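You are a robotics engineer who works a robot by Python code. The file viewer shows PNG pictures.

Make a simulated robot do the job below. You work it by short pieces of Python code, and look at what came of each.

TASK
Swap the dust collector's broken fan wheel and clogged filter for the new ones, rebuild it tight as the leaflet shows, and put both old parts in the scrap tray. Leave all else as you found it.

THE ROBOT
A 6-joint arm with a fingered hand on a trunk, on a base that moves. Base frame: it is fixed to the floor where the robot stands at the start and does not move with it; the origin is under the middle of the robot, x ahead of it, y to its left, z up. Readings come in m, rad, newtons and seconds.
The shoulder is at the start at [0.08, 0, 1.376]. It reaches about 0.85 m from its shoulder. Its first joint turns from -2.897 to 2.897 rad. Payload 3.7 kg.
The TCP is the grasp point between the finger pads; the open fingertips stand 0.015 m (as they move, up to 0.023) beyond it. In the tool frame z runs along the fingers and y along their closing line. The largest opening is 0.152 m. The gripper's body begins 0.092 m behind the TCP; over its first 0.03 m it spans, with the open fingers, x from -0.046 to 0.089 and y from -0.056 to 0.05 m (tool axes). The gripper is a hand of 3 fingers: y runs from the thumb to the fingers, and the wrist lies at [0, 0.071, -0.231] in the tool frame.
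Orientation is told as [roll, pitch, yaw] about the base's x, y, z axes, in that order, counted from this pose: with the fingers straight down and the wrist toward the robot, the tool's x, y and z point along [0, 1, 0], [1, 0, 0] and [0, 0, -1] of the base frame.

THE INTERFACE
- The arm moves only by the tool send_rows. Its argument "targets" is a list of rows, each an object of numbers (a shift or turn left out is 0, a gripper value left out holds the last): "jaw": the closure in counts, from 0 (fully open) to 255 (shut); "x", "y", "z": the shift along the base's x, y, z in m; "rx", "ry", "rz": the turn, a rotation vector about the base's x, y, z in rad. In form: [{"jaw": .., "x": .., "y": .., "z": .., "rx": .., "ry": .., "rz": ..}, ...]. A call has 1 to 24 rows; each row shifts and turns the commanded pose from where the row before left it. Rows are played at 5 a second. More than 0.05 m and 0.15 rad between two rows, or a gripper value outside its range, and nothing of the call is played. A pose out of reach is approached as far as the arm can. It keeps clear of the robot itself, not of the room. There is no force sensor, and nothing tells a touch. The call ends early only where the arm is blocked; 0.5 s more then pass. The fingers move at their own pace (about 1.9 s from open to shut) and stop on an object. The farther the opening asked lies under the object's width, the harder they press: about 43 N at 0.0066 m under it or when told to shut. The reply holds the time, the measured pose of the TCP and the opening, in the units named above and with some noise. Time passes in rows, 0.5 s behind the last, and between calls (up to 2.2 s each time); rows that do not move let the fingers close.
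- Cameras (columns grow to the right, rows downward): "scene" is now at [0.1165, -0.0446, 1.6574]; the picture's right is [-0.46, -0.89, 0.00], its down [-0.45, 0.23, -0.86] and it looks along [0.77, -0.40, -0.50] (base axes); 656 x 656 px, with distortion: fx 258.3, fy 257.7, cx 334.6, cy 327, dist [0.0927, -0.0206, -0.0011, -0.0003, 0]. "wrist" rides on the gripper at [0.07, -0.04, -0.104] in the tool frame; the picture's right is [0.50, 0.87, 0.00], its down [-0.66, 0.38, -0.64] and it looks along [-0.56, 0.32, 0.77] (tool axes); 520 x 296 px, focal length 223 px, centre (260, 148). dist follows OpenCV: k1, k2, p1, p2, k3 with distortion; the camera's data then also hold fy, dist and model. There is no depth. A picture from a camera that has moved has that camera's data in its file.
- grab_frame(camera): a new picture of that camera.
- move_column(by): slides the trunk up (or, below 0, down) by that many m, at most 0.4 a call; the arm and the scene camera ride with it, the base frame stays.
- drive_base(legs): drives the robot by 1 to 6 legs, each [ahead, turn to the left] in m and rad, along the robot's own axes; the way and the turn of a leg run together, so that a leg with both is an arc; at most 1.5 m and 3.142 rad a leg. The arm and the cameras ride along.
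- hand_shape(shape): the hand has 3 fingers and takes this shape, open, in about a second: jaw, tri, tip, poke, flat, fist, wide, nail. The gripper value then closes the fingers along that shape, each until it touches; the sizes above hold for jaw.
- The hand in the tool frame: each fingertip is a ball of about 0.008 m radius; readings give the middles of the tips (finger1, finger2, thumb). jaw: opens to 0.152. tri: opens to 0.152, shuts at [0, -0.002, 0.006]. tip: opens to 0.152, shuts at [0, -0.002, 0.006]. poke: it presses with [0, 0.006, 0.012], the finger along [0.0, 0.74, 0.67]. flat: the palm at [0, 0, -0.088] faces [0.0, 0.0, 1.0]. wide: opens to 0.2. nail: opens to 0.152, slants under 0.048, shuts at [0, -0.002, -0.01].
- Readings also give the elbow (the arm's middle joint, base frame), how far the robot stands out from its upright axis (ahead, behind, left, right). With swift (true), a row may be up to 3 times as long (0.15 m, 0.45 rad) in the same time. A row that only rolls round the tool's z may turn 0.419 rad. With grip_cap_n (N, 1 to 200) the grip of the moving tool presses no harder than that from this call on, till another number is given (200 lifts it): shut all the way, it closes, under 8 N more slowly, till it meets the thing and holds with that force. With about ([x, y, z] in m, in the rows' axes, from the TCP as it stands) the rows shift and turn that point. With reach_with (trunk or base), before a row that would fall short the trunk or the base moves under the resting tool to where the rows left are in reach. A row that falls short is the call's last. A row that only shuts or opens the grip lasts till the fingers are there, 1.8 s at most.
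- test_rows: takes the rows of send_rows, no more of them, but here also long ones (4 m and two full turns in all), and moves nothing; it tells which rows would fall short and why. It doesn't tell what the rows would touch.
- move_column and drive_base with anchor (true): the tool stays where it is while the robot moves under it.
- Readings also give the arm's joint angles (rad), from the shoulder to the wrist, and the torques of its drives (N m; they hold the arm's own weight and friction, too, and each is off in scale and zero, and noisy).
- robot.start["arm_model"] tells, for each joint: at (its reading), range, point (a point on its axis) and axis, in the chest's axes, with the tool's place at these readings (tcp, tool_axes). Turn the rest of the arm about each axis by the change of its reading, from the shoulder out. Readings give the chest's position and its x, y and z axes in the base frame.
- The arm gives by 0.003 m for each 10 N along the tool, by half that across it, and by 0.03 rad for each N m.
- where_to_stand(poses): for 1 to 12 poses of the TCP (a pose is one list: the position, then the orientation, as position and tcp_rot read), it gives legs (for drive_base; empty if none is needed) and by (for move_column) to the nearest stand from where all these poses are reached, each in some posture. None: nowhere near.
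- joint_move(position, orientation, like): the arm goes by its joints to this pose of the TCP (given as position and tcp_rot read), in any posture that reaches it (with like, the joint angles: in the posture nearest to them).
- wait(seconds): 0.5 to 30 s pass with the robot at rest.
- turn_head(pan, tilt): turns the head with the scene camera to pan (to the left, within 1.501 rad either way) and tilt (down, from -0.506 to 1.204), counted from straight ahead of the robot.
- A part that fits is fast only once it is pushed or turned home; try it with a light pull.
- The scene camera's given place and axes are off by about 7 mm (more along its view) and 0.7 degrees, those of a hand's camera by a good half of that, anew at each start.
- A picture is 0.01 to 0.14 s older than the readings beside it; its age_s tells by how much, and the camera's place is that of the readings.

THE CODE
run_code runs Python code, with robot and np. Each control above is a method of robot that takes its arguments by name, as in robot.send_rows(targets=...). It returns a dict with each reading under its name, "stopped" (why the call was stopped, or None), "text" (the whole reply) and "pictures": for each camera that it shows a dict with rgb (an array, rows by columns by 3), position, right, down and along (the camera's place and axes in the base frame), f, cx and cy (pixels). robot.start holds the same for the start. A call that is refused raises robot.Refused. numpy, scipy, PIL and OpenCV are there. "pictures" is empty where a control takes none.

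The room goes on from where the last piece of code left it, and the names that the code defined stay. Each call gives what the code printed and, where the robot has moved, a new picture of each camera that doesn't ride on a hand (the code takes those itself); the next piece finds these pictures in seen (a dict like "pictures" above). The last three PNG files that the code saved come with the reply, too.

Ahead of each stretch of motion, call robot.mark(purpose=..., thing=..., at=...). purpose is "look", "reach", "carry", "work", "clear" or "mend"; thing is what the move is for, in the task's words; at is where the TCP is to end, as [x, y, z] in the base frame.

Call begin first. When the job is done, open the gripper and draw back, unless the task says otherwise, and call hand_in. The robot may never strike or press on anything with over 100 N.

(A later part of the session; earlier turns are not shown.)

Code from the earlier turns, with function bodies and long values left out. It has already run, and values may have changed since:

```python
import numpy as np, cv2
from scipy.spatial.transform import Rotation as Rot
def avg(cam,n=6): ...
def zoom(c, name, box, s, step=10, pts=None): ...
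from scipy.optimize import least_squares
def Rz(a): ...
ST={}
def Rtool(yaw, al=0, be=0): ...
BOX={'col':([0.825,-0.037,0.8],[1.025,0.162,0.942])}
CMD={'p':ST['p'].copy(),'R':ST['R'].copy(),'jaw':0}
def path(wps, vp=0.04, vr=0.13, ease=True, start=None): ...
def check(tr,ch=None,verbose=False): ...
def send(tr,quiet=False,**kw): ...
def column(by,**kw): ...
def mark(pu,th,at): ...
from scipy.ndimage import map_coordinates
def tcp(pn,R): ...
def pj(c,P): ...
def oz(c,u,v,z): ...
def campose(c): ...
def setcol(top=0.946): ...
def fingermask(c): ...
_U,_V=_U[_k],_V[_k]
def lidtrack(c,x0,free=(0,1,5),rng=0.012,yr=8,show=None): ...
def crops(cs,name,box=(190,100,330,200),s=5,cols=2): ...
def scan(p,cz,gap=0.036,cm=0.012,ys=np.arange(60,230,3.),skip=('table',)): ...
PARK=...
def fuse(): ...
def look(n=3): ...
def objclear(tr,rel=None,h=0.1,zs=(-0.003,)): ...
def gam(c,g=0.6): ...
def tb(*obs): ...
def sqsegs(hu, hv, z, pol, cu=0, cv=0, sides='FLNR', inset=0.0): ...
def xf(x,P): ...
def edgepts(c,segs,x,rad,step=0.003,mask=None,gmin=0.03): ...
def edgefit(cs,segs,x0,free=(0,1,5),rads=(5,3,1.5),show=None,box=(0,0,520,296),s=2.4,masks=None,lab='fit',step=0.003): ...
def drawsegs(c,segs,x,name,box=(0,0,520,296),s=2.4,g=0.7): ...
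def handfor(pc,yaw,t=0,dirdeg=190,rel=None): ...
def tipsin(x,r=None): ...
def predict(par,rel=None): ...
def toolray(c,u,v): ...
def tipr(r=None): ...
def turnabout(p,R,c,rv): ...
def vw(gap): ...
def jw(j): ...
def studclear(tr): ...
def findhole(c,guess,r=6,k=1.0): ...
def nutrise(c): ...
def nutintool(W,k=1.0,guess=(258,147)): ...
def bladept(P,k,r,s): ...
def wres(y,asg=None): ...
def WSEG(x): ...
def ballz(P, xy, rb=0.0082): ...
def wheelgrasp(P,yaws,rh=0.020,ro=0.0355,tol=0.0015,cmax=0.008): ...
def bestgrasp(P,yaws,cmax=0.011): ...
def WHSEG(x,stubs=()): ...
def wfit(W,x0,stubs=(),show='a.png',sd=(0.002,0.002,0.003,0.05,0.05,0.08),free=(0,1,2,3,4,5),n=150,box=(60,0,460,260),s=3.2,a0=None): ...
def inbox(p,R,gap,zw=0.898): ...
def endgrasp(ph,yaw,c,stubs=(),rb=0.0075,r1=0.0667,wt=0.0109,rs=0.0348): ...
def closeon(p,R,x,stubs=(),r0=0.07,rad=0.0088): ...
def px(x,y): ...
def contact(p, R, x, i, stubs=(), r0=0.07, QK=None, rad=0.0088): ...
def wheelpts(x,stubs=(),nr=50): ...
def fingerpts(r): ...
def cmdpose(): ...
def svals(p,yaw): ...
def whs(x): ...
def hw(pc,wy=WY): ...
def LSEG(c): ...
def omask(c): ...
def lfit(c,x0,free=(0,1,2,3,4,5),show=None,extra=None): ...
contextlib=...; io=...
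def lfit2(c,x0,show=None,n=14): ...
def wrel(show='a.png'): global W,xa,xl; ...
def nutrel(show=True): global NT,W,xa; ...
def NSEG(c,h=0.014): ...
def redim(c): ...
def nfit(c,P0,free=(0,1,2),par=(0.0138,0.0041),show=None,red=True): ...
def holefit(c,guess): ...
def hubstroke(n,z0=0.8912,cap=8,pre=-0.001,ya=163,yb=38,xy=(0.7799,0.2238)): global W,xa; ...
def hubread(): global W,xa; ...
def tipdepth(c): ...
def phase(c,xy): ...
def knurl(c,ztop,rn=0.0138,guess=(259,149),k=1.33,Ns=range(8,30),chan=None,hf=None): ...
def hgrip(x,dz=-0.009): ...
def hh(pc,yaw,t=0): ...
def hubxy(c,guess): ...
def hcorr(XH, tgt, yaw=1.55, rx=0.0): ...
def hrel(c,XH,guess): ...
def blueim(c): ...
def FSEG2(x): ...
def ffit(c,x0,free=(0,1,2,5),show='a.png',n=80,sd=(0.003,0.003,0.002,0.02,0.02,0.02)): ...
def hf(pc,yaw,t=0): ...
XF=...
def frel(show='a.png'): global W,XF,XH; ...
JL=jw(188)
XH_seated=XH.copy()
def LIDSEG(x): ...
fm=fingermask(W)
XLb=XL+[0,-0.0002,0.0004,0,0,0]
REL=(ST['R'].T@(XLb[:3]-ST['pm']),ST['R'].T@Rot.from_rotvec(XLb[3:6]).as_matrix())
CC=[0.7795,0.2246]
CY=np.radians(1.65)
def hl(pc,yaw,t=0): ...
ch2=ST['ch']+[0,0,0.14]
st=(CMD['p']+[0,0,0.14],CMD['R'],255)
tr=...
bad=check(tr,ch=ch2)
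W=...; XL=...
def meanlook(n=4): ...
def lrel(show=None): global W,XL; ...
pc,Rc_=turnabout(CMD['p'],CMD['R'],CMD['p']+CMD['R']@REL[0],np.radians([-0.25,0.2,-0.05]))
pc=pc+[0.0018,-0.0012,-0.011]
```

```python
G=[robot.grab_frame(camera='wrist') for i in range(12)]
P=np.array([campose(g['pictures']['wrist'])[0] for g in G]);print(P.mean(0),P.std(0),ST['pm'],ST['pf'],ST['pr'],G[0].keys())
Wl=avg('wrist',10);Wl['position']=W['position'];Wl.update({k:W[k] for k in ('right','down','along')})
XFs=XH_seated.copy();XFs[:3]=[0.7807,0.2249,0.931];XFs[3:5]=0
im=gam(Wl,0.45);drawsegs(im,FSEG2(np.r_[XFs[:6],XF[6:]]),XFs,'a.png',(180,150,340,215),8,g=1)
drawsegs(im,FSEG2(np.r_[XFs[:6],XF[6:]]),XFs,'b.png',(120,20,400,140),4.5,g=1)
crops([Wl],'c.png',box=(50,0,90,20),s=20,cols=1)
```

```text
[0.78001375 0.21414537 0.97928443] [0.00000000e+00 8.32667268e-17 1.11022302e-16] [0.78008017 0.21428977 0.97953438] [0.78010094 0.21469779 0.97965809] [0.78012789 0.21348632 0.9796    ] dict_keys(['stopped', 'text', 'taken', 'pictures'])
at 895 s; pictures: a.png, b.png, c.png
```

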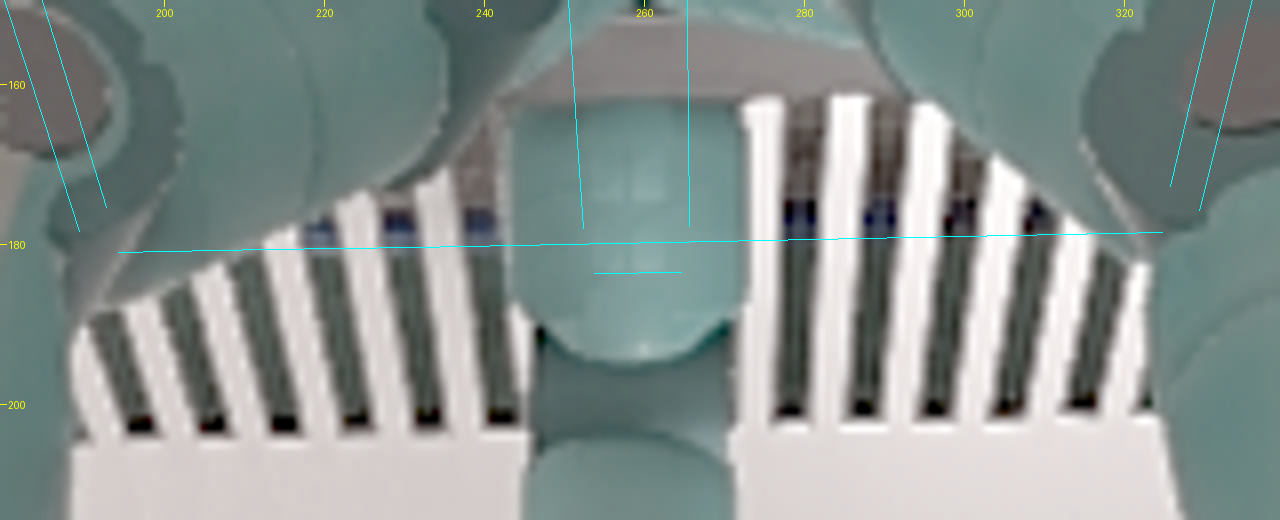

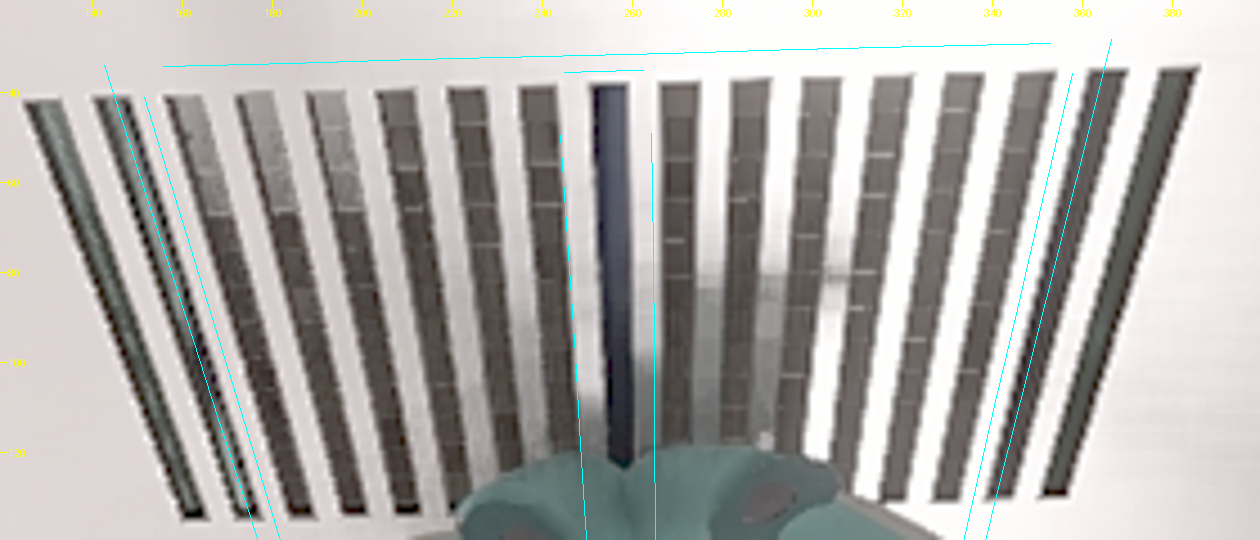

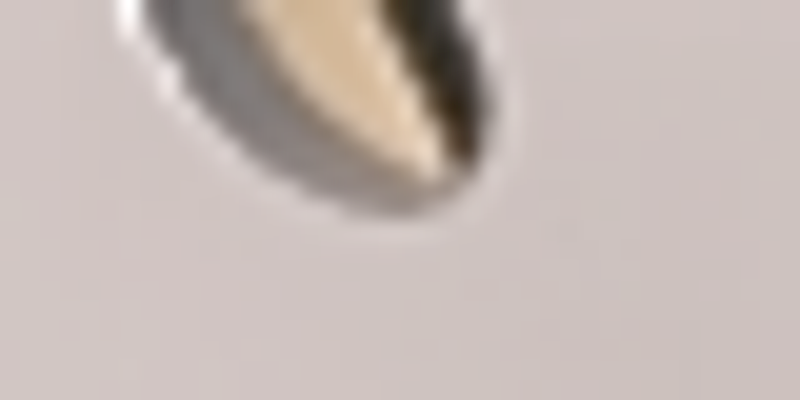

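```python
pc,Rc_=turnabout(CMD['p'],CMD['R'],CMD['p']+CMD['R']@REL[0],np.radians([0.1,0.2,-0.15]));pc=pc+[-0.0002,0.0014,-0.0015]
send([(pc,Rc_,255)],grip_cap_n=14);o=lrel()
pc=pc-np.clip(o*[1,1,0],-0.001,0.001)*0.6*(np.abs(o)>0.0004)
if np.hypot(*o[:2])<0.0015:
    send([(pc-[0,0,z],Rc_,255) for z in (0.001,0.003,0.005,0.007)],grip_cap_n=14);o=lrel('a.png')
```

```text
t 895.5 p [0.7797 0.2161 0.9774] err mm [-2.9 -0.2  2. ] fk-cam [ 0.  -1.3 -0.6] deg [-0.3 -0.1 -0. ] gap 0.004 tq [-1.13, 12.09, -1.41, 7.21, -0.52, 0.85, 0.03]
lid [0.7794 0.2248 0.9607] deg [-0.12 -0.26  1.67] corr -0.90
lid off mm [-8.000e-02  1.000e-02  1.541e+01] yaw off 0.02 [0.011  0.0113 0.0111]
t 896.6 p [0.7798 0.2164 0.9701] err mm [-2.8  0.1  1.7] fk-cam [-0.2 -0.2  0.3] deg [-0.3 -0.1  0.1] gap 0.004 tq [-0.62, 11.12, -1.29, 7.4, -0.39, 0.92, 0.05]
lid [0.7795 0.2252 0.9534] deg [-0.08 -0.34  1.75] corr -0.90
lid off mm [0.   0.36 8.1 ] yaw off 0.10 [0.011  0.0113 0.0112]
at 897 s; pictures: scene, a.png
```

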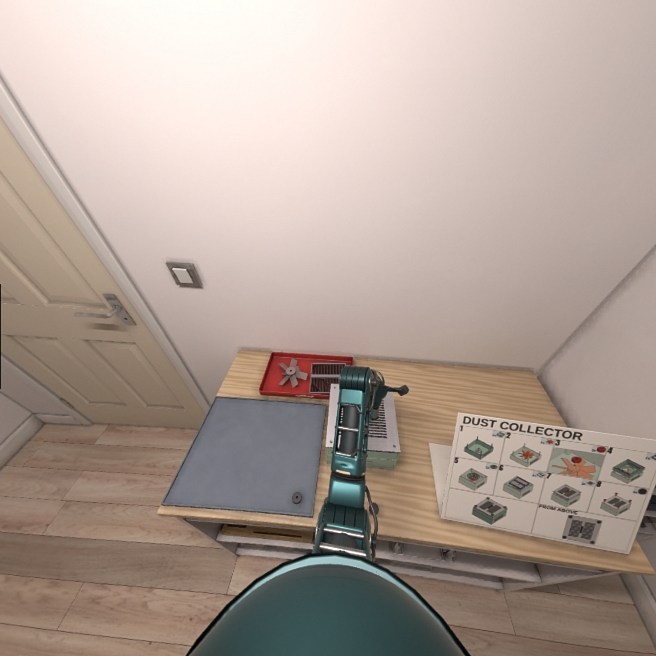

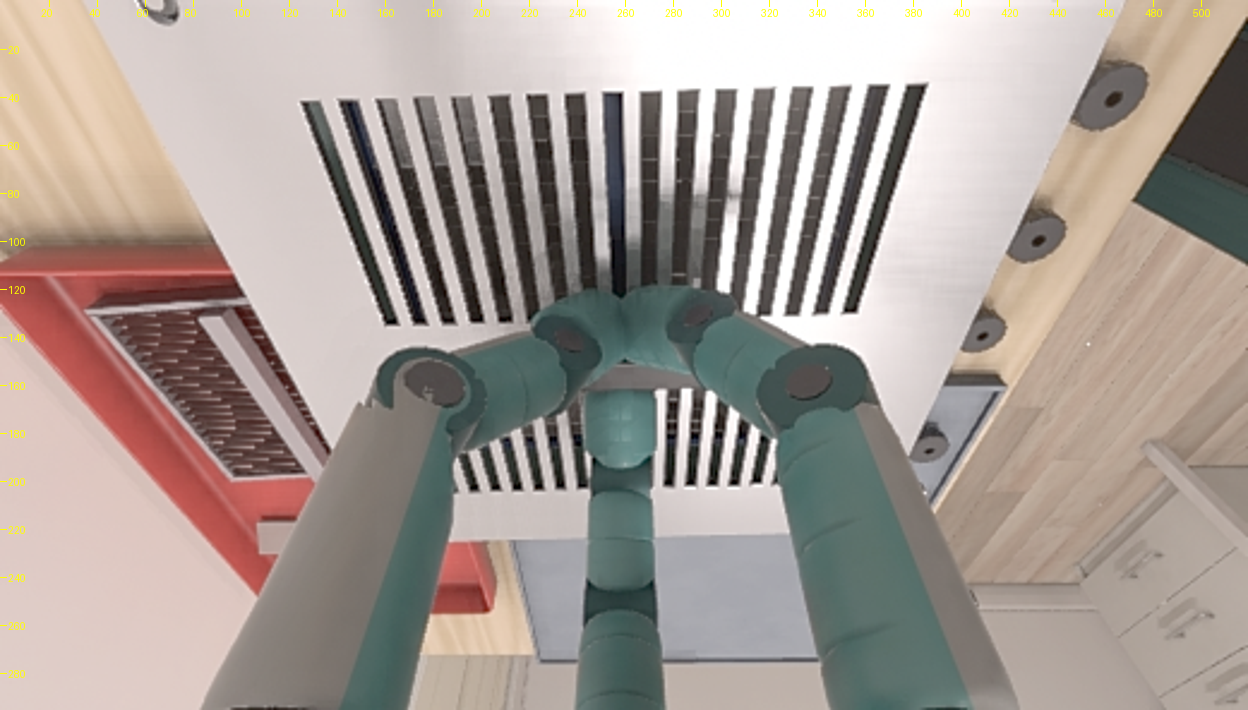

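```python
pc=CMD['p'].copy()
send([(pc-[0,0,z],Rc_,255) for z in (0.003,0.007,0.0098)],grip_cap_n=14);o=lrel('a.png')
BOX.pop('hous',None);setcol(0.946)
STUD={k:np.r_[np.array(CC)+Rz(CY)[:2,:2]@(0.087*np.array(s)),0.955] for k,s in dict(FR=(1,-1),FL=(1,1),NL=(-1,1),NR=(-1,-1)).items()};print(STUD,PARK)
for cz in (1.42,1.45,1.478):
    print(cz,{k:scan(np.r_[s[:2],0.964],cz,ys=np.arange(0,300,2.),skip=('table','col')) for k,s in STUD.items()})
    print('    park',{k:scan(np.r_[p[:2],0.848],cz,ys=np.arange(0,300,2.)) for k,p in dict(a=(0.58,0.18),b=(0.58,0.245),c=(0.582,0.303),d=(0.585,0.389)).items()})
    print('    park up',{k:scan(np.r_[p[:2],0.985],cz,ys=np.arange(0,300,2.)) for k,p in dict(a=(0.60,0.18),b=(0.60,0.245),c=(0.60,0.303),d=(0.61,0.38)).items()})
```

```text
t 897.5 p [0.7807 0.2161 0.962 ] err mm [-2.  -0.3  3.4] fk-cam [ 0.  -0.1  0.4] deg [-0.2 -0.2 -0. ] gap 0.004 tq [-1.14, 10.7, -1.62, 7.09, -0.18, 0.65, 0.03]
lid [0.7802 0.2248 0.9454] deg [ 0.23 -0.14  1.62] corr -0.92
lid off mm [0.72 0.01 0.14] yaw off -0.03 [0.0109 0.0111 0.0111]
{'FR': array([0.868969  , 0.14014115, 0.955     ]), 'FL': array([0.86395885, 0.314069  , 0.955     ]), 'NL': array([0.690031  , 0.30905885, 0.955     ]), 'NR': array([0.69504115, 0.135131  , 0.955     ])} {'FR': array([0.58239874, 0.30293446, 0.8332    ]), 'FL': array([0.58474759, 0.38929444, 0.839     ]), 'NL': array([0.57993095, 0.24516707, 0.8332    ]), 'NR': array([0.5810355 , 0.18200667, 0.8332    ]), 'hub': array([0.81 , 0.43 , 0.839])}
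1.42 {'FR': [[72, 156], [176, 260]], 'FL': [[74, 176], [194, 294]], 'NL': [[108, 176], [196, 264]], 'NR': [[76, 148], [170, 242]]}
    park {'a': [[56, 152], [166, 204]], 'b': [[72, 166], [180, 202]], 'c': [[86, 180], [194, 198], [272, 288]], 'd': [[102, 194], [214, 298]]}
    park up {'a': [[96, 150], [170, 226]], 'b': [[110, 164], [184, 238]], 'c': [[122, 176], [196, 250]], 'd': [[136, 190], [212, 268]]}
1.45 {'FR': [[84, 158], [174, 248]], 'FL': [[86, 176], [194, 284]], 'NL': [[100, 176], [196, 272]], 'NR': [[68, 150], [168, 250]]}
    park {'a': [[46, 152], [166, 204]], 'b': [[62, 168], [180, 202], [282, 284]], 'c': [[76, 180], [194, 198], [272, 298]], 'd': [[92, 194], [214, 298]]}
    park up {'a': [[86, 152], [170, 234]], 'b': [[102, 164], [184, 246]], 'c': [[114, 178], [196, 260]], 'd': [[126, 192], [212, 276]]}
1.478 {'FR': [[94, 158], [174, 238]], 'FL': [[98, 176], [192, 272]], 'NL': [[92, 176], [194, 280]], 'NR': [[60, 150], [168, 258]]}
    park {'a': [[34, 154], [166, 204], [280, 284]], 'b': [[50, 168], [180, 202], [282, 298]], 'c': [[64, 182], [192, 198], [272, 298]], 'd': [[78, 194], [214, 298]]}
    park up {'a': [[80, 152], [170, 242]], 'b': [[94, 166], [182, 254]], 'c': [[106, 178], [196, 266]], 'd': [[120, 192], [210, 284]]}
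at 898 s; pictures: scene, a.png
```

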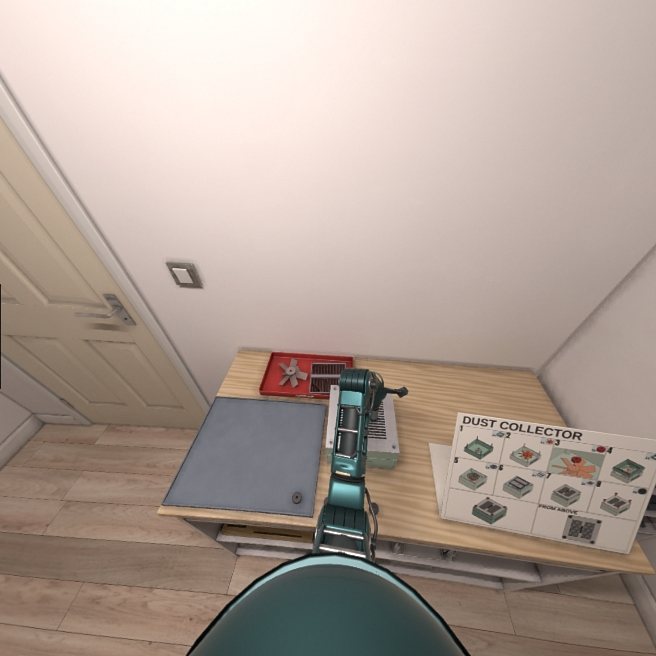

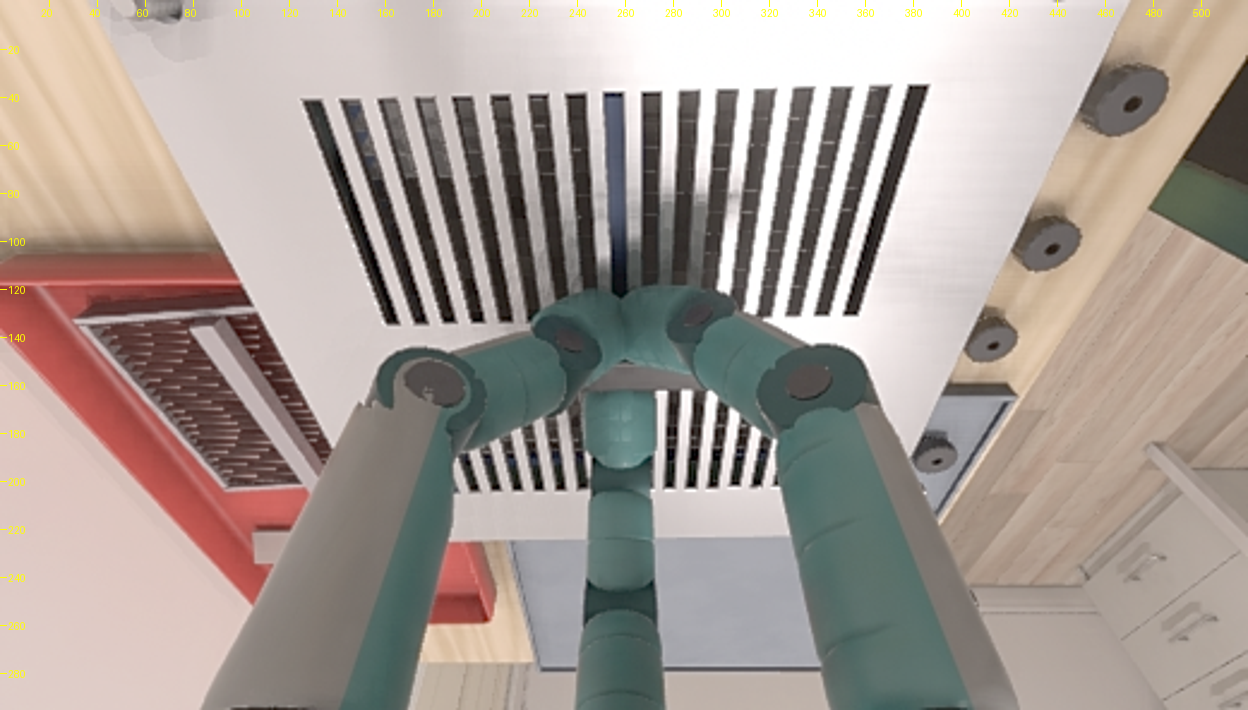

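```python
print(len(_U),_U.min(),_U.max(),_V.min(),_V.max())
XLS=XL.copy();JN=jw(198)
p0=CMD['p'].copy();R=Rtool(154);pk=PARK['FR']
mark('clear','lid',p0+[0,0,0.035])
tr0=[(p0+[0,0,0.002],Rc_,JL)]
tr=path([(p0+[-0.004,0.002,0.03],Rc_,JL),([0.70,0.262,1.0],Rtool(153),JN),([0.605,0.297,0.965],R,JN),([pk[0]+0.002,pk[1],0.91],R,JN),([pk[0]+0.001,pk[1],0.876],R,JN)],vp=[0.02,0.036,0.04,0.036,0.02],start=tr0[0])
bad=check(tr0+tr);studclear(tr)
if not bad:
    send(tr0+tr[:1],grip_cap_n=8,quiet=True);mark('reach','lid nut',np.r_[pk[:2],0.847]);send(tr[1:]);W=look();zoom(gam(W),'a.png',(160,40,360,200),6,10)
    S=avg('scene',3);zoom(gam(S,0.8),'b.png',(310,360,430,480),8,10)
```

```text
23769 -0.078 0.07800000000000014 -0.078 0.07800000000000014
rows 12 bad [] d 0.306..0.447 maxdq 0.16 {'armleaf': (0.225, 0), 'handleaf': (0.116, 0), 'wall': (0.255, 0), 'table': (0.027, 11), 'col': (-0.0, 0), 'armcol': (0.142, 0), 'tN': (0.128, 0), 'tF': (0.274, 0), 'tR': (0.128, 0), 'tL': (0.352, 0)}
studs/walls (0.029, 4)
t 900.8 p [0.5805 0.3028 0.8767] err mm [-2.9 -0.2  0.7] fk-cam [-1.3  0.5  0.1] deg [-0.1 -0.  -0.1] gap 0.0365 tq [-0.75, 0.71, -1.85, 6.85, -0.46, 0.6, -0.03]
at 901 s; pictures: scene, a.png, b.png
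```

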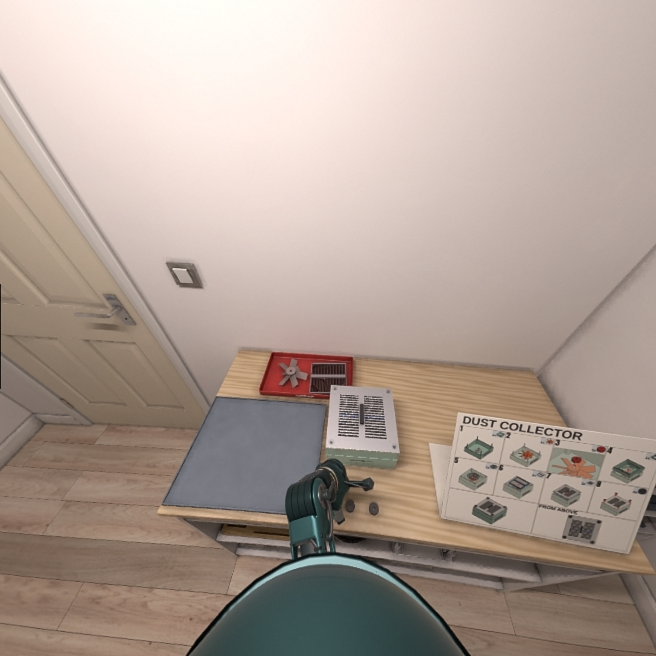

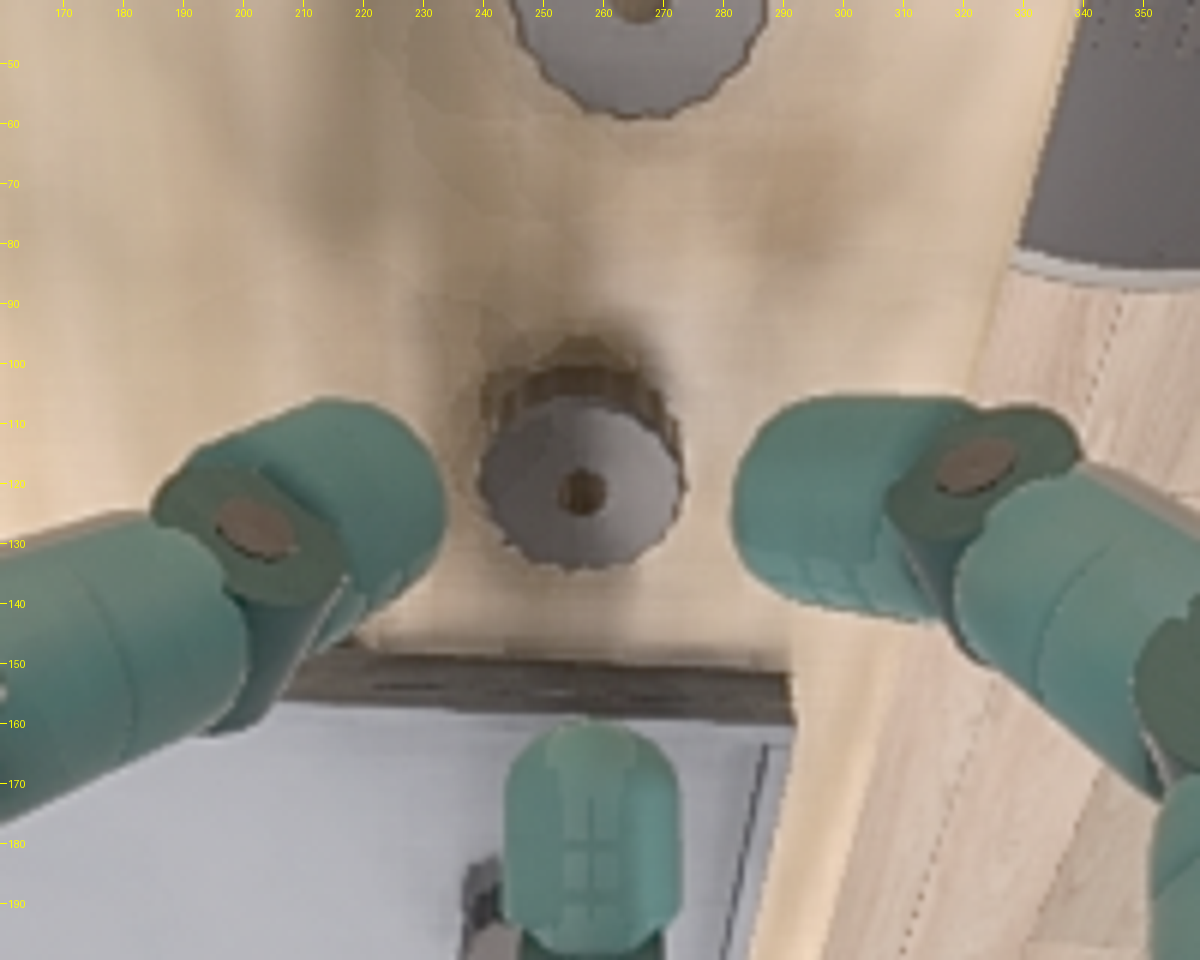

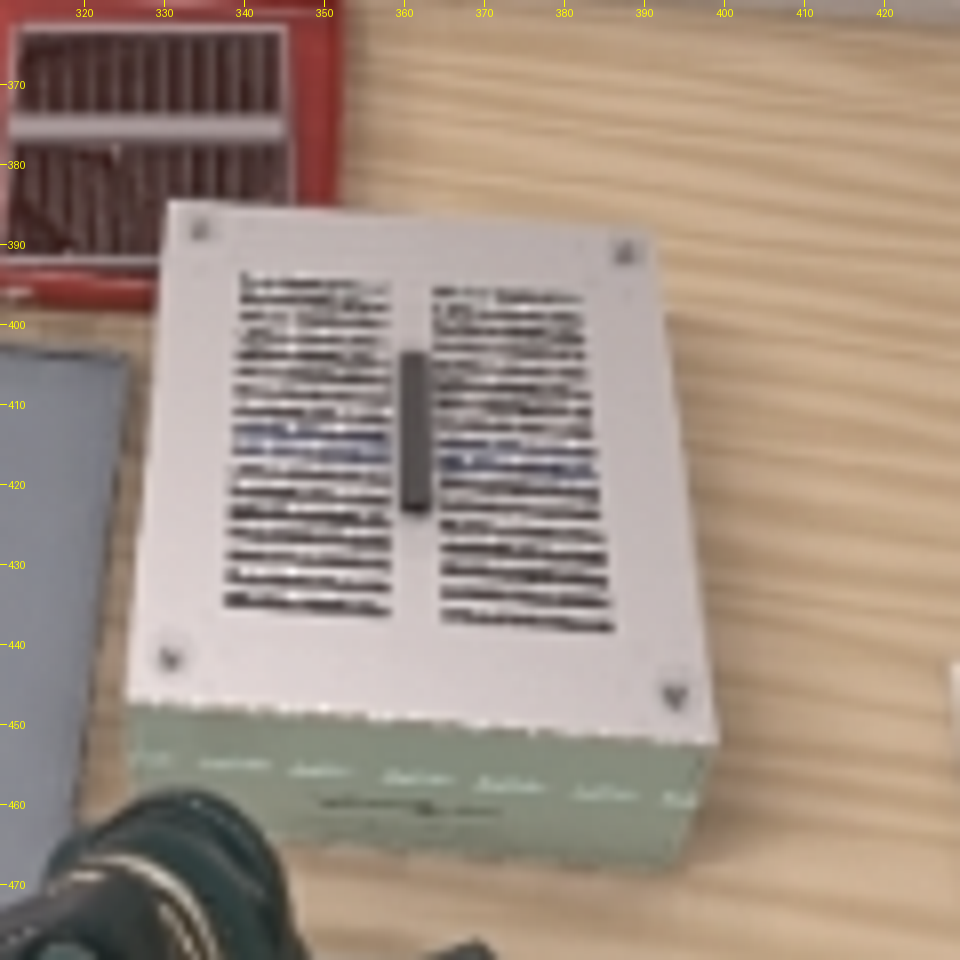

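```python
def holefit2(c,guess,a=4.9,b=4.0,r=5):
    g=c['rgb'].astype(np.float32).mean(2);u0,v0=findhole(c,guess,r,1.0);an=np.linspace(0,2*np.pi,40,endpoint=False);s=np.arange(0.45,1.8,0.02);E=[]
    for t in an:
        pr=map_coordinates(g,[v0+b*s*np.sin(t),u0+a*s*np.cos(t)],order=1);lo,hi=pr[:8].mean(),pr[-10:].mean();k=np.argmax(pr>(lo+hi)/2)
        if hi-lo>12 and k>0: E.append([u0+a*s[k]*np.cos(t),v0+b*s[k]*np.sin(t)])
    E=np.array(E)
    if len(E)<12: return np.array([u0,v0,0,0])
    return least_squares(lambda y:(np.hypot((E[:,0]-y[0])/y[2],(E[:,1]-y[1])/y[3])-1)*5,[u0,v0,a,b],loss='cauchy',f_scale=0.3).x
def picknut(ztop,guess):
    global W
    R=CMD['R'].copy();Wh=W;h=holefit2(W,guess,4.1,3.8,6);P=oz(W,h[0],h[1],ztop);print('hover',np.round(h,2),np.round(P,4))
    pc=np.r_[P[:2]-(ST['pm']-CMD['p'])[:2]*0.6,ztop+0.0002]
    tr=path([(pc+[0,0,0.012],R,JN),(pc,R,JN)],vp=0.012)
    if check(tr) or np.linalg.norm(pc[:2]-CMD['p'][:2])>0.008: return None
    send(tr,grip_cap_n=8);W=look();h2=holefit2(W,(258,147));P2=oz(W,h2[0],h2[1],ztop);e=(P2-ST['pm'])*[1,1,0];print('low',np.round(h2,2),np.round(P2,4),np.round(e*1e3,1),'tri',np.round(tb((Wh,h[0],h[1]),(W,h2[0],h2[1]))[0],4))
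    mv=np.linalg.norm(e)>0.0012;pc=CMD['p']+e*0.8*mv
    send([(pc,R,JN)]*int(mv)+[(pc,R,255)],grip_cap_n=8);W=look();print(tipr());nutintool(W);print('by height',ST['pm'][2]-ztop,np.round(holefit2(W,(258,147)),2));zoom(gam(W),'a.png',(190,90,330,200),8,10)
    return True
picknut(0.8474,(256.4,121.5))
```

```text
hover [256.78 121.66   3.93   3.93] [0.5814 0.3022 0.8474]
rows 4 bad [] d 0.369..0.389 maxdq 0.04 {'armleaf': (0.328, 3), 'handleaf': (0.193, 3), 'wall': (0.454, 0), 'table': (-0.002, 3), 'col': (0.032, 0), 'armcol': (0.154, 3), 'tN': (0.243, 3), 'tF': (0.432, 2), 'tR': (0.244, 2), 'tL': (0.375, 3)}
t 902.1 p [0.5813 0.3017 0.8503] err mm [-1.9 -0.6  2.7] fk-cam [-0.5 -0.8 -0. ] deg [-0.2 -0.  -0.1] gap 0.0365 tq [-1.66, 0.55, -1.78, 6.74, -0.64, 0.53, 0.03]
low [258.65 146.     4.24   3.87] [0.5808 0.3019 0.8474] [-0.5  0.2 -0. ] tri [0.5811 0.3027 0.8465]
t 903.6 p [0.5812 0.302  0.8502] err mm [-2.  -0.3  2.6] fk-cam [ 0.1 -0.2  0.1] deg [-0.2 -0.1 -0.1] gap 0.023 tq [-1.66, 1.33, -1.55, 6.62, -0.59, 0.46, 0.0]
[[0.0181, 0.0061], [0.0177, 0.0049], [0.0184, 0.0045]]
hole (np.float64(258.25), np.float64(143.0)) nut top in tool [0.0004 0.     0.0052] tips centre [ 0.0002 -0.0003]
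by height 0.0028061394532573614 [-86204.13    143.17  86467.32    488.41]
at 904 s; pictures: scene, a.png
```

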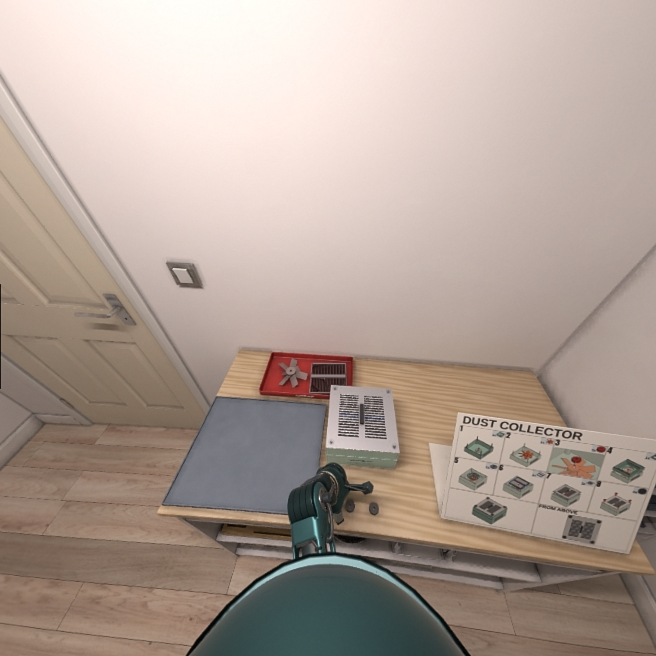

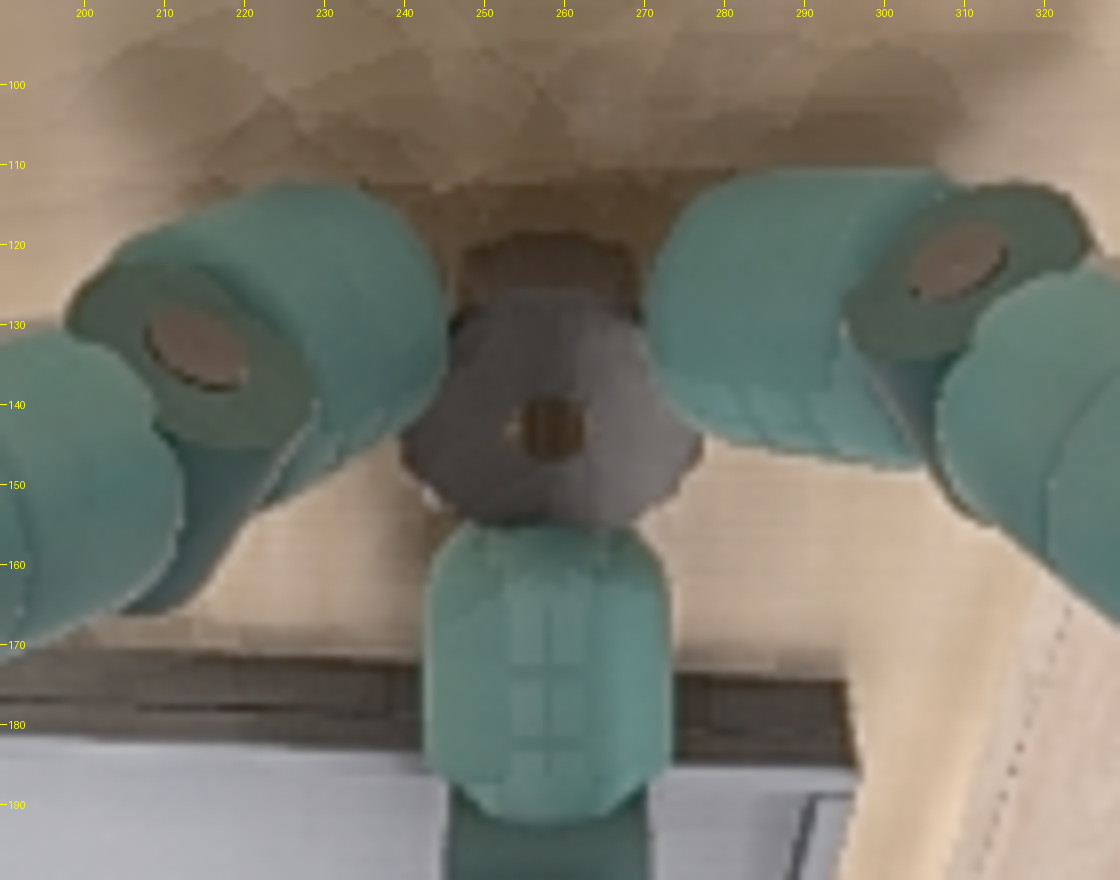

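```python
import inspect
W=look();zoom(W,'w.png',(160,70,360,230),5,10)
print(ST['r']['fingertips'],ST['r']['finger_gap'],ST['r']['joint torques'])
```

```text
[[0.0158, 0.0088, 0.0061], [-0.0155, 0.0086, 0.0049], [0.0003, -0.0184, 0.0045]] 0.023 [-1.66, 1.33, -1.55, 6.62, -0.59, 0.46, 0.0]
at 904 s; pictures: w.png
```

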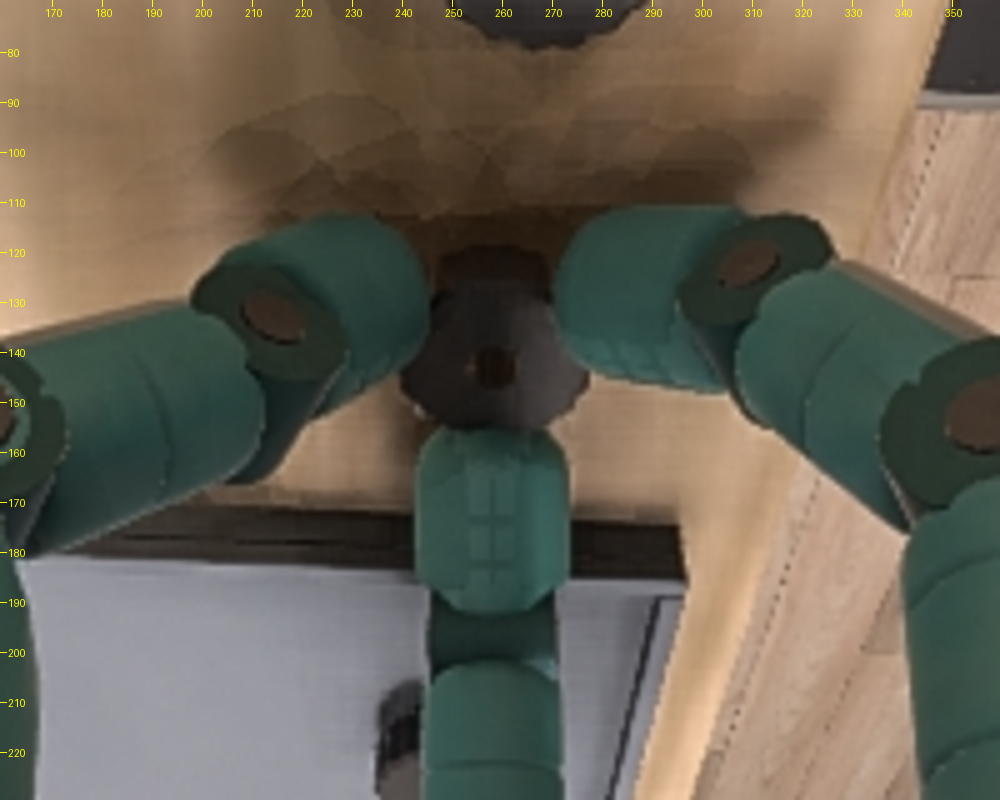

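```python
print(STUD,PARK)
mark('carry','black lid nut to the far right stud',np.r_[STUD['FR'][:2],0.965])
R=CMD['R'].copy();tr=path([(CMD['p']+[0,0,0.04],R,255)],vp=0.014)
if not check(tr):
    send(tr,grip_cap_n=8);W=look();print(tipr());nutintool(W,guess=(258,144));zoom(gam(W),'w.png',(190,90,330,200),8,10)
```

```text
{'FR': array([0.868969  , 0.14014115, 0.955     ]), 'FL': array([0.86395885, 0.314069  , 0.955     ]), 'NL': array([0.690031  , 0.30905885, 0.955     ]), 'NR': array([0.69504115, 0.135131  , 0.955     ])} {'FR': array([0.58239874, 0.30293446, 0.8332    ]), 'FL': array([0.58474759, 0.38929444, 0.839     ]), 'NL': array([0.57993095, 0.24516707, 0.8332    ]), 'NR': array([0.5810355 , 0.18200667, 0.8332    ]), 'hub': array([0.81 , 0.43 , 0.839])}
rows 4 bad [] d 0.355..0.383 maxdq 0.05 {'armleaf': (0.33, 0), 'handleaf': (0.194, 0), 'wall': (0.465, 0), 'table': (0.005, 0), 'col': (0.044, 0), 'armcol': (0.158, 0), 'tN': (0.255, 0), 'tF': (0.443, 0), 'tR': (0.256, 0), 'tL': (0.383, 0)}
t 904.9 p [0.5814 0.3015 0.8893] err mm [-1.8 -0.8  1.7] fk-cam [ 0.4  1.3 -0.9] deg [-0.1  0.  -0.1] gap 0.0229 tq [-1.27, 1.54, -1.53, 6.47, -0.57, 0.47, -0.07]
[[0.0181, 0.0061], [0.0177, 0.0049], [0.0184, 0.0045]]
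hole (np.float64(258.25), np.float64(143.0)) nut top in tool [0.0004 0.     0.0052] tips centre [ 0.0002 -0.0003]
at 905 s; pictures: scene, w.png
```

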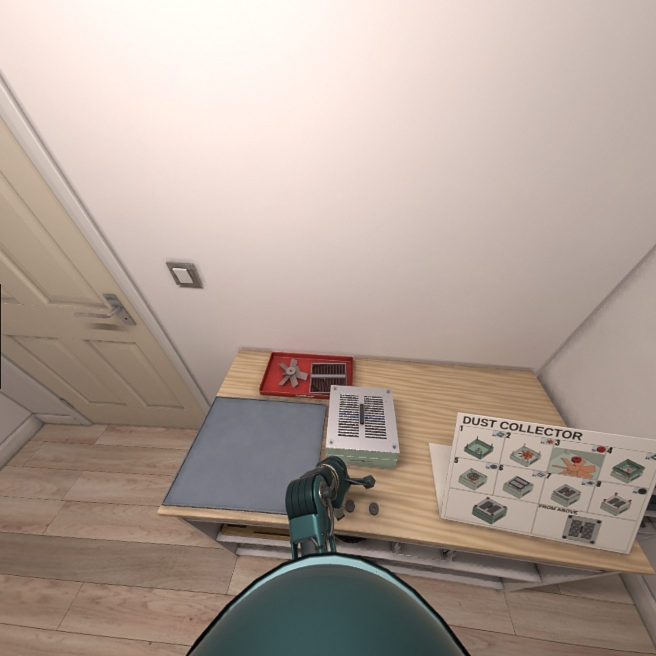

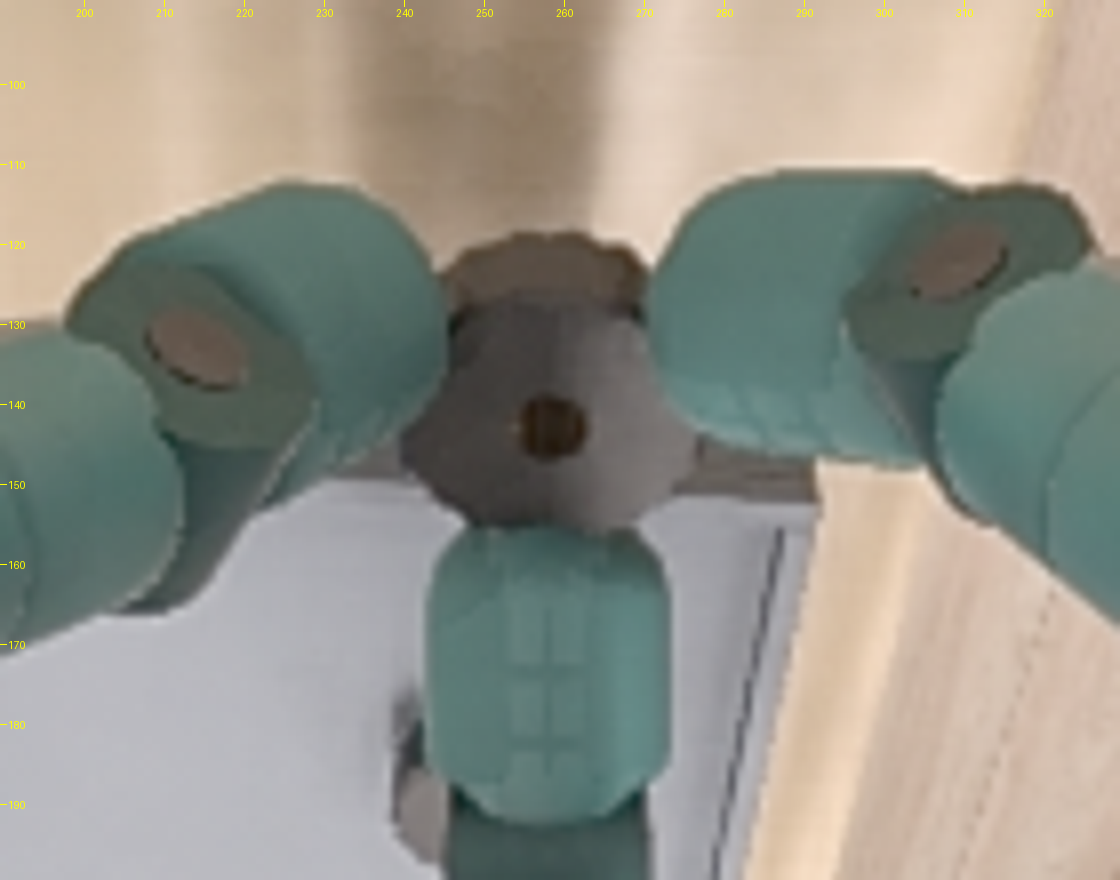

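```python
R=Rtool(156);S=STUD['FR']
tr=path([([0.605,0.292,0.97],CMD['R'],255),([0.67,0.255,1.015],R,255),([0.80,0.18,1.018],R,255),(np.r_[S[:2],1.0],R,255)],vp=0.04)
bad=check(tr);studclear(tr)
if not bad:
    send(tr,grip_cap_n=8);W=look();print(tipr());nutintool(W,guess=(258,144))
    pp=pj(W,np.array([np.r_[S[:2],0.9557],np.r_[S[:2],0.9454]]));print(pp)
    zoom(gam(W),'w.png',(190,60,330,170),8,10,pts=pp);xl=lidtrack(W,XLS,free=(0,1,2,5),rng=0.004,yr=1.5,show='l.png');print(XLS)
```

```text
rows 12 bad [] d 0.299..0.514 maxdq 0.19 {'armleaf': (0.167, 11), 'handleaf': (0.103, 8), 'wall': (0.179, 11), 'table': (0.059, 0), 'col': (0.04, 11), 'armcol': (0.151, 9), 'tN': (0.166, 11), 'tF': (0.259, 11), 'tR': (0.166, 11), 'tL': (0.391, 0)}
studs/walls (0.027, 11)
t 907.8 p [0.8677 0.1379 1.003 ] err mm [-1.3 -2.3  3. ] fk-cam [-0.4 -0.6  1.2] deg [ 0.1  0.2 -0.3] gap 0.0234 tq [-1.72, 13.46, -1.76, 6.72, -0.35, 0.77, 0.07]
[[0.0173, 0.0055], [0.0177, 0.0049], [0.0184, 0.0045]]
hole (np.float64(258.25), np.float64(143.0)) nut top in tool [0.0002 0.0002 0.0055] tips centre [-0.0002 -0.0006]
[[256.01791932 111.81299628]
 [256.11887529 105.281499  ]]
lid [0.7796 0.2256 0.9456] deg [ 0.23 -0.14  1.6 ] corr -0.81
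[ 0.78022314  0.2248095   0.94543984  0.00400528 -0.0025      0.02825751]
at 908 s; pictures: scene, w.png, l.png
```

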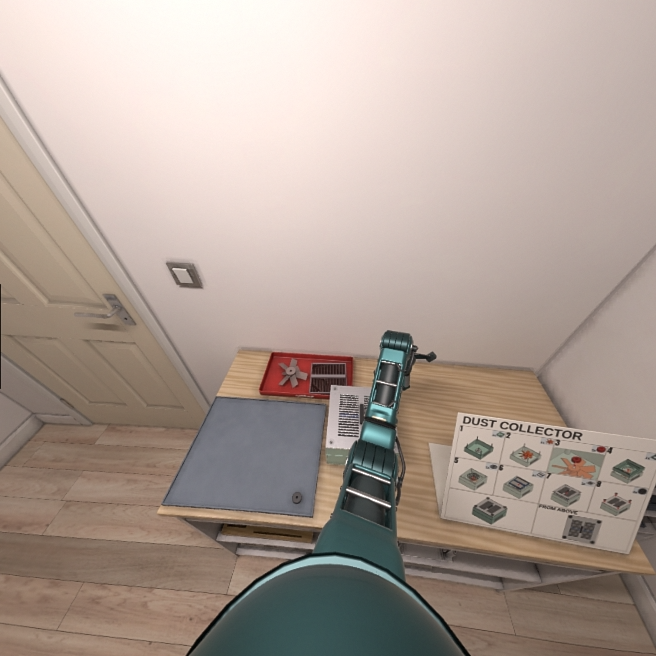

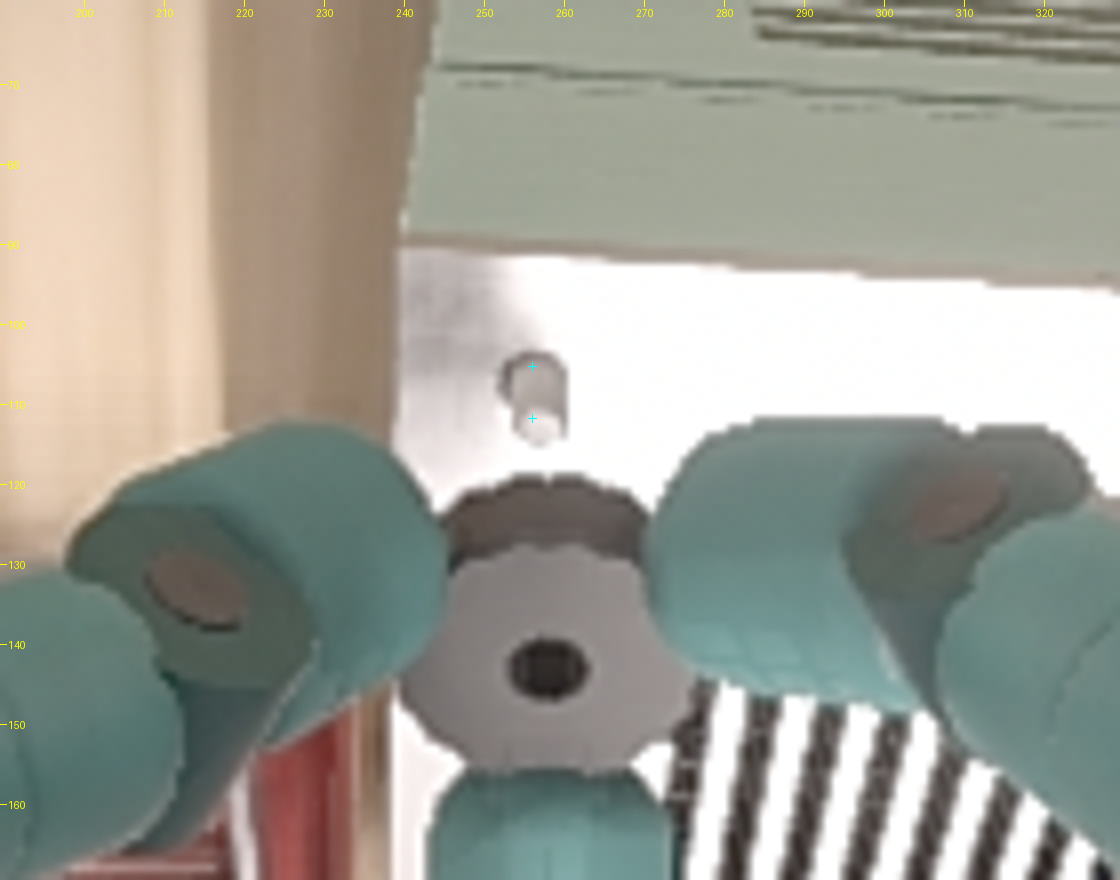

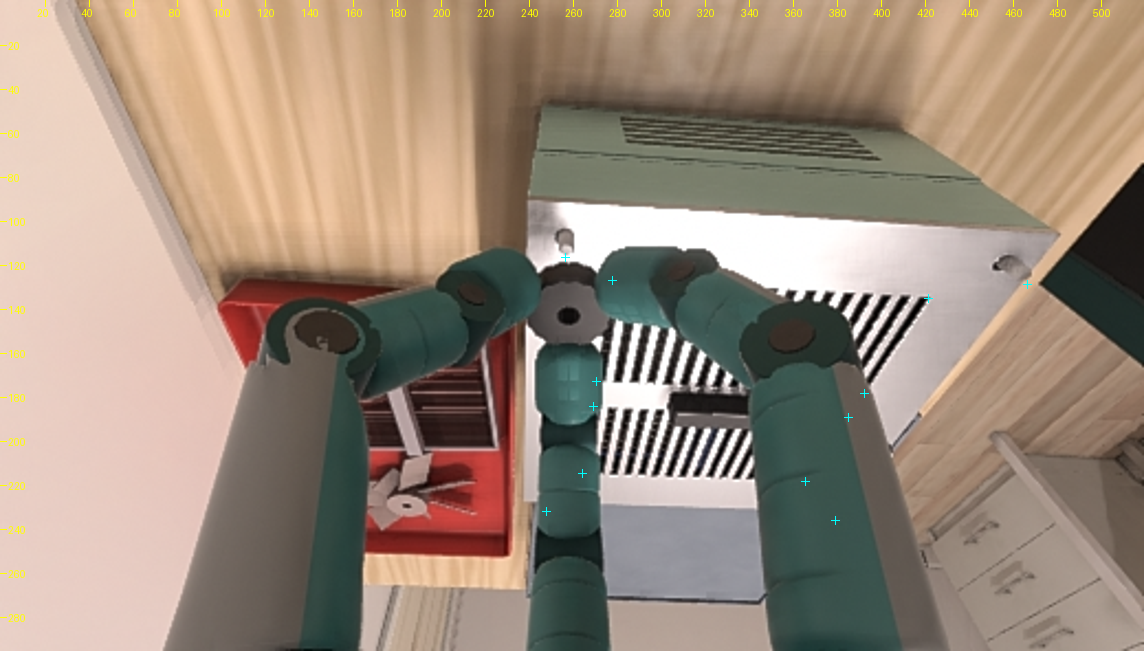

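```python
NT=np.array([-0.0006,0.0006,0.0068]);NH=0.014
def nutbottom(): return ST['pm']+ST['R']@(NT+[0,0,NH])
def l2w(x,q): return Rot.from_rotvec(x[3:]).as_matrix()@q+x[:3]
def w2l(x,P): return Rot.from_rotvec(x[3:]).as_matrix().T@(P-x[:3])
tipP=oz(W,256.9,112.7,xl[2]+0.0103-0.0005);SQ=w2l(xl,tipP);print('tip',np.round(tipP,4),'in lid',np.round(SQ,4),'nut bottom',np.round(nutbottom(),4))
print('base px ->',np.round(oz(W,256.7,106.6,xl[2]),4))
e=tipP-nutbottom();print(np.round(e*1e3,1))
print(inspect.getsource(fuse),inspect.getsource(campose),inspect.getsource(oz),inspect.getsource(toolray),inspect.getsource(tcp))
```

```text
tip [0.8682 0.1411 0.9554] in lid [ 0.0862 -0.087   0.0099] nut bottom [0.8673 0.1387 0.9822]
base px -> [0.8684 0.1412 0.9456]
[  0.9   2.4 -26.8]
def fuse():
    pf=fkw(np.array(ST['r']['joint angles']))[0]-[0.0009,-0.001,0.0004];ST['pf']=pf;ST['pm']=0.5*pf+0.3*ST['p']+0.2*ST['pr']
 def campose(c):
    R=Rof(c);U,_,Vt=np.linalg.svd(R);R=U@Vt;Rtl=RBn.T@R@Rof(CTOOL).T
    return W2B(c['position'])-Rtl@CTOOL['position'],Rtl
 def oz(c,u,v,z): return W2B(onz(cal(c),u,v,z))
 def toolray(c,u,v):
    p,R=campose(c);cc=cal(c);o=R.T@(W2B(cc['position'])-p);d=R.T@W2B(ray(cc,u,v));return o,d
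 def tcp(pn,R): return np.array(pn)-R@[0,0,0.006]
at 908 s; pictures: none, as the robot has not moved
```

```python
def nuterr(show=True):
    global W,xl
    W=look()
    with contextlib.redirect_stdout(io.StringIO()): xl=lidtrack(W,xl,free=(0,1,2,5),rng=0.002,yr=0)
    e=l2w(xl,SQ)-nutbottom();print('lid',np.round(xl[:3],4),round(np.degrees(xl[5]),2),'tip-nutbottom mm',np.round(e*1e3,1),'hole',findhole(W,(258,144),5),tipr())
    if show: zoom(gam(W),'w.png',(190,80,330,190),8,10,pts=pj(W,np.array([l2w(xl,SQ),l2w(xl,SQ*[1,1,0])])))
    return e
R=CMD['R'].copy();p1=CMD['p']+[e[0],e[1],e[2]+0.004]
tr=path([(p1+[0,0,0.008],R,255),(p1,R,255)],vp=0.01)
if not check(tr): send(tr,grip_cap_n=8);e=nuterr()
```

```text
rows 4 bad [] d 0.515..0.523 maxdq 0.02 {'armleaf': (0.162, 3), 'handleaf': (0.134, 3), 'wall': (0.178, 1), 'table': (0.128, 3), 'col': (0.017, 3), 'armcol': (0.148, 3), 'tN': (0.146, 3), 'tF': (0.245, 3), 'tR': (0.146, 3), 'tL': (0.425, 3)}
t 909.0 p [0.868  0.1405 0.9813] err mm [-1.9 -2.   4.1] fk-cam [-0.4  0.4  1.7] deg [ 0.   0.1 -0.4] gap 0.0234 tq [-1.47, 12.87, -1.69, 7.14, -0.27, 0.64, -0.01]
lid [0.7803 0.2248 0.9457] 1.59 tip-nutbottom mm [ 1.2 -1.  -5.1] hole (np.float64(258.25), np.float64(143.0)) [[0.0189, 0.0049], [0.0177, 0.0049], [0.0184, 0.0045]]
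at 909 s; pictures: scene, w.png
```

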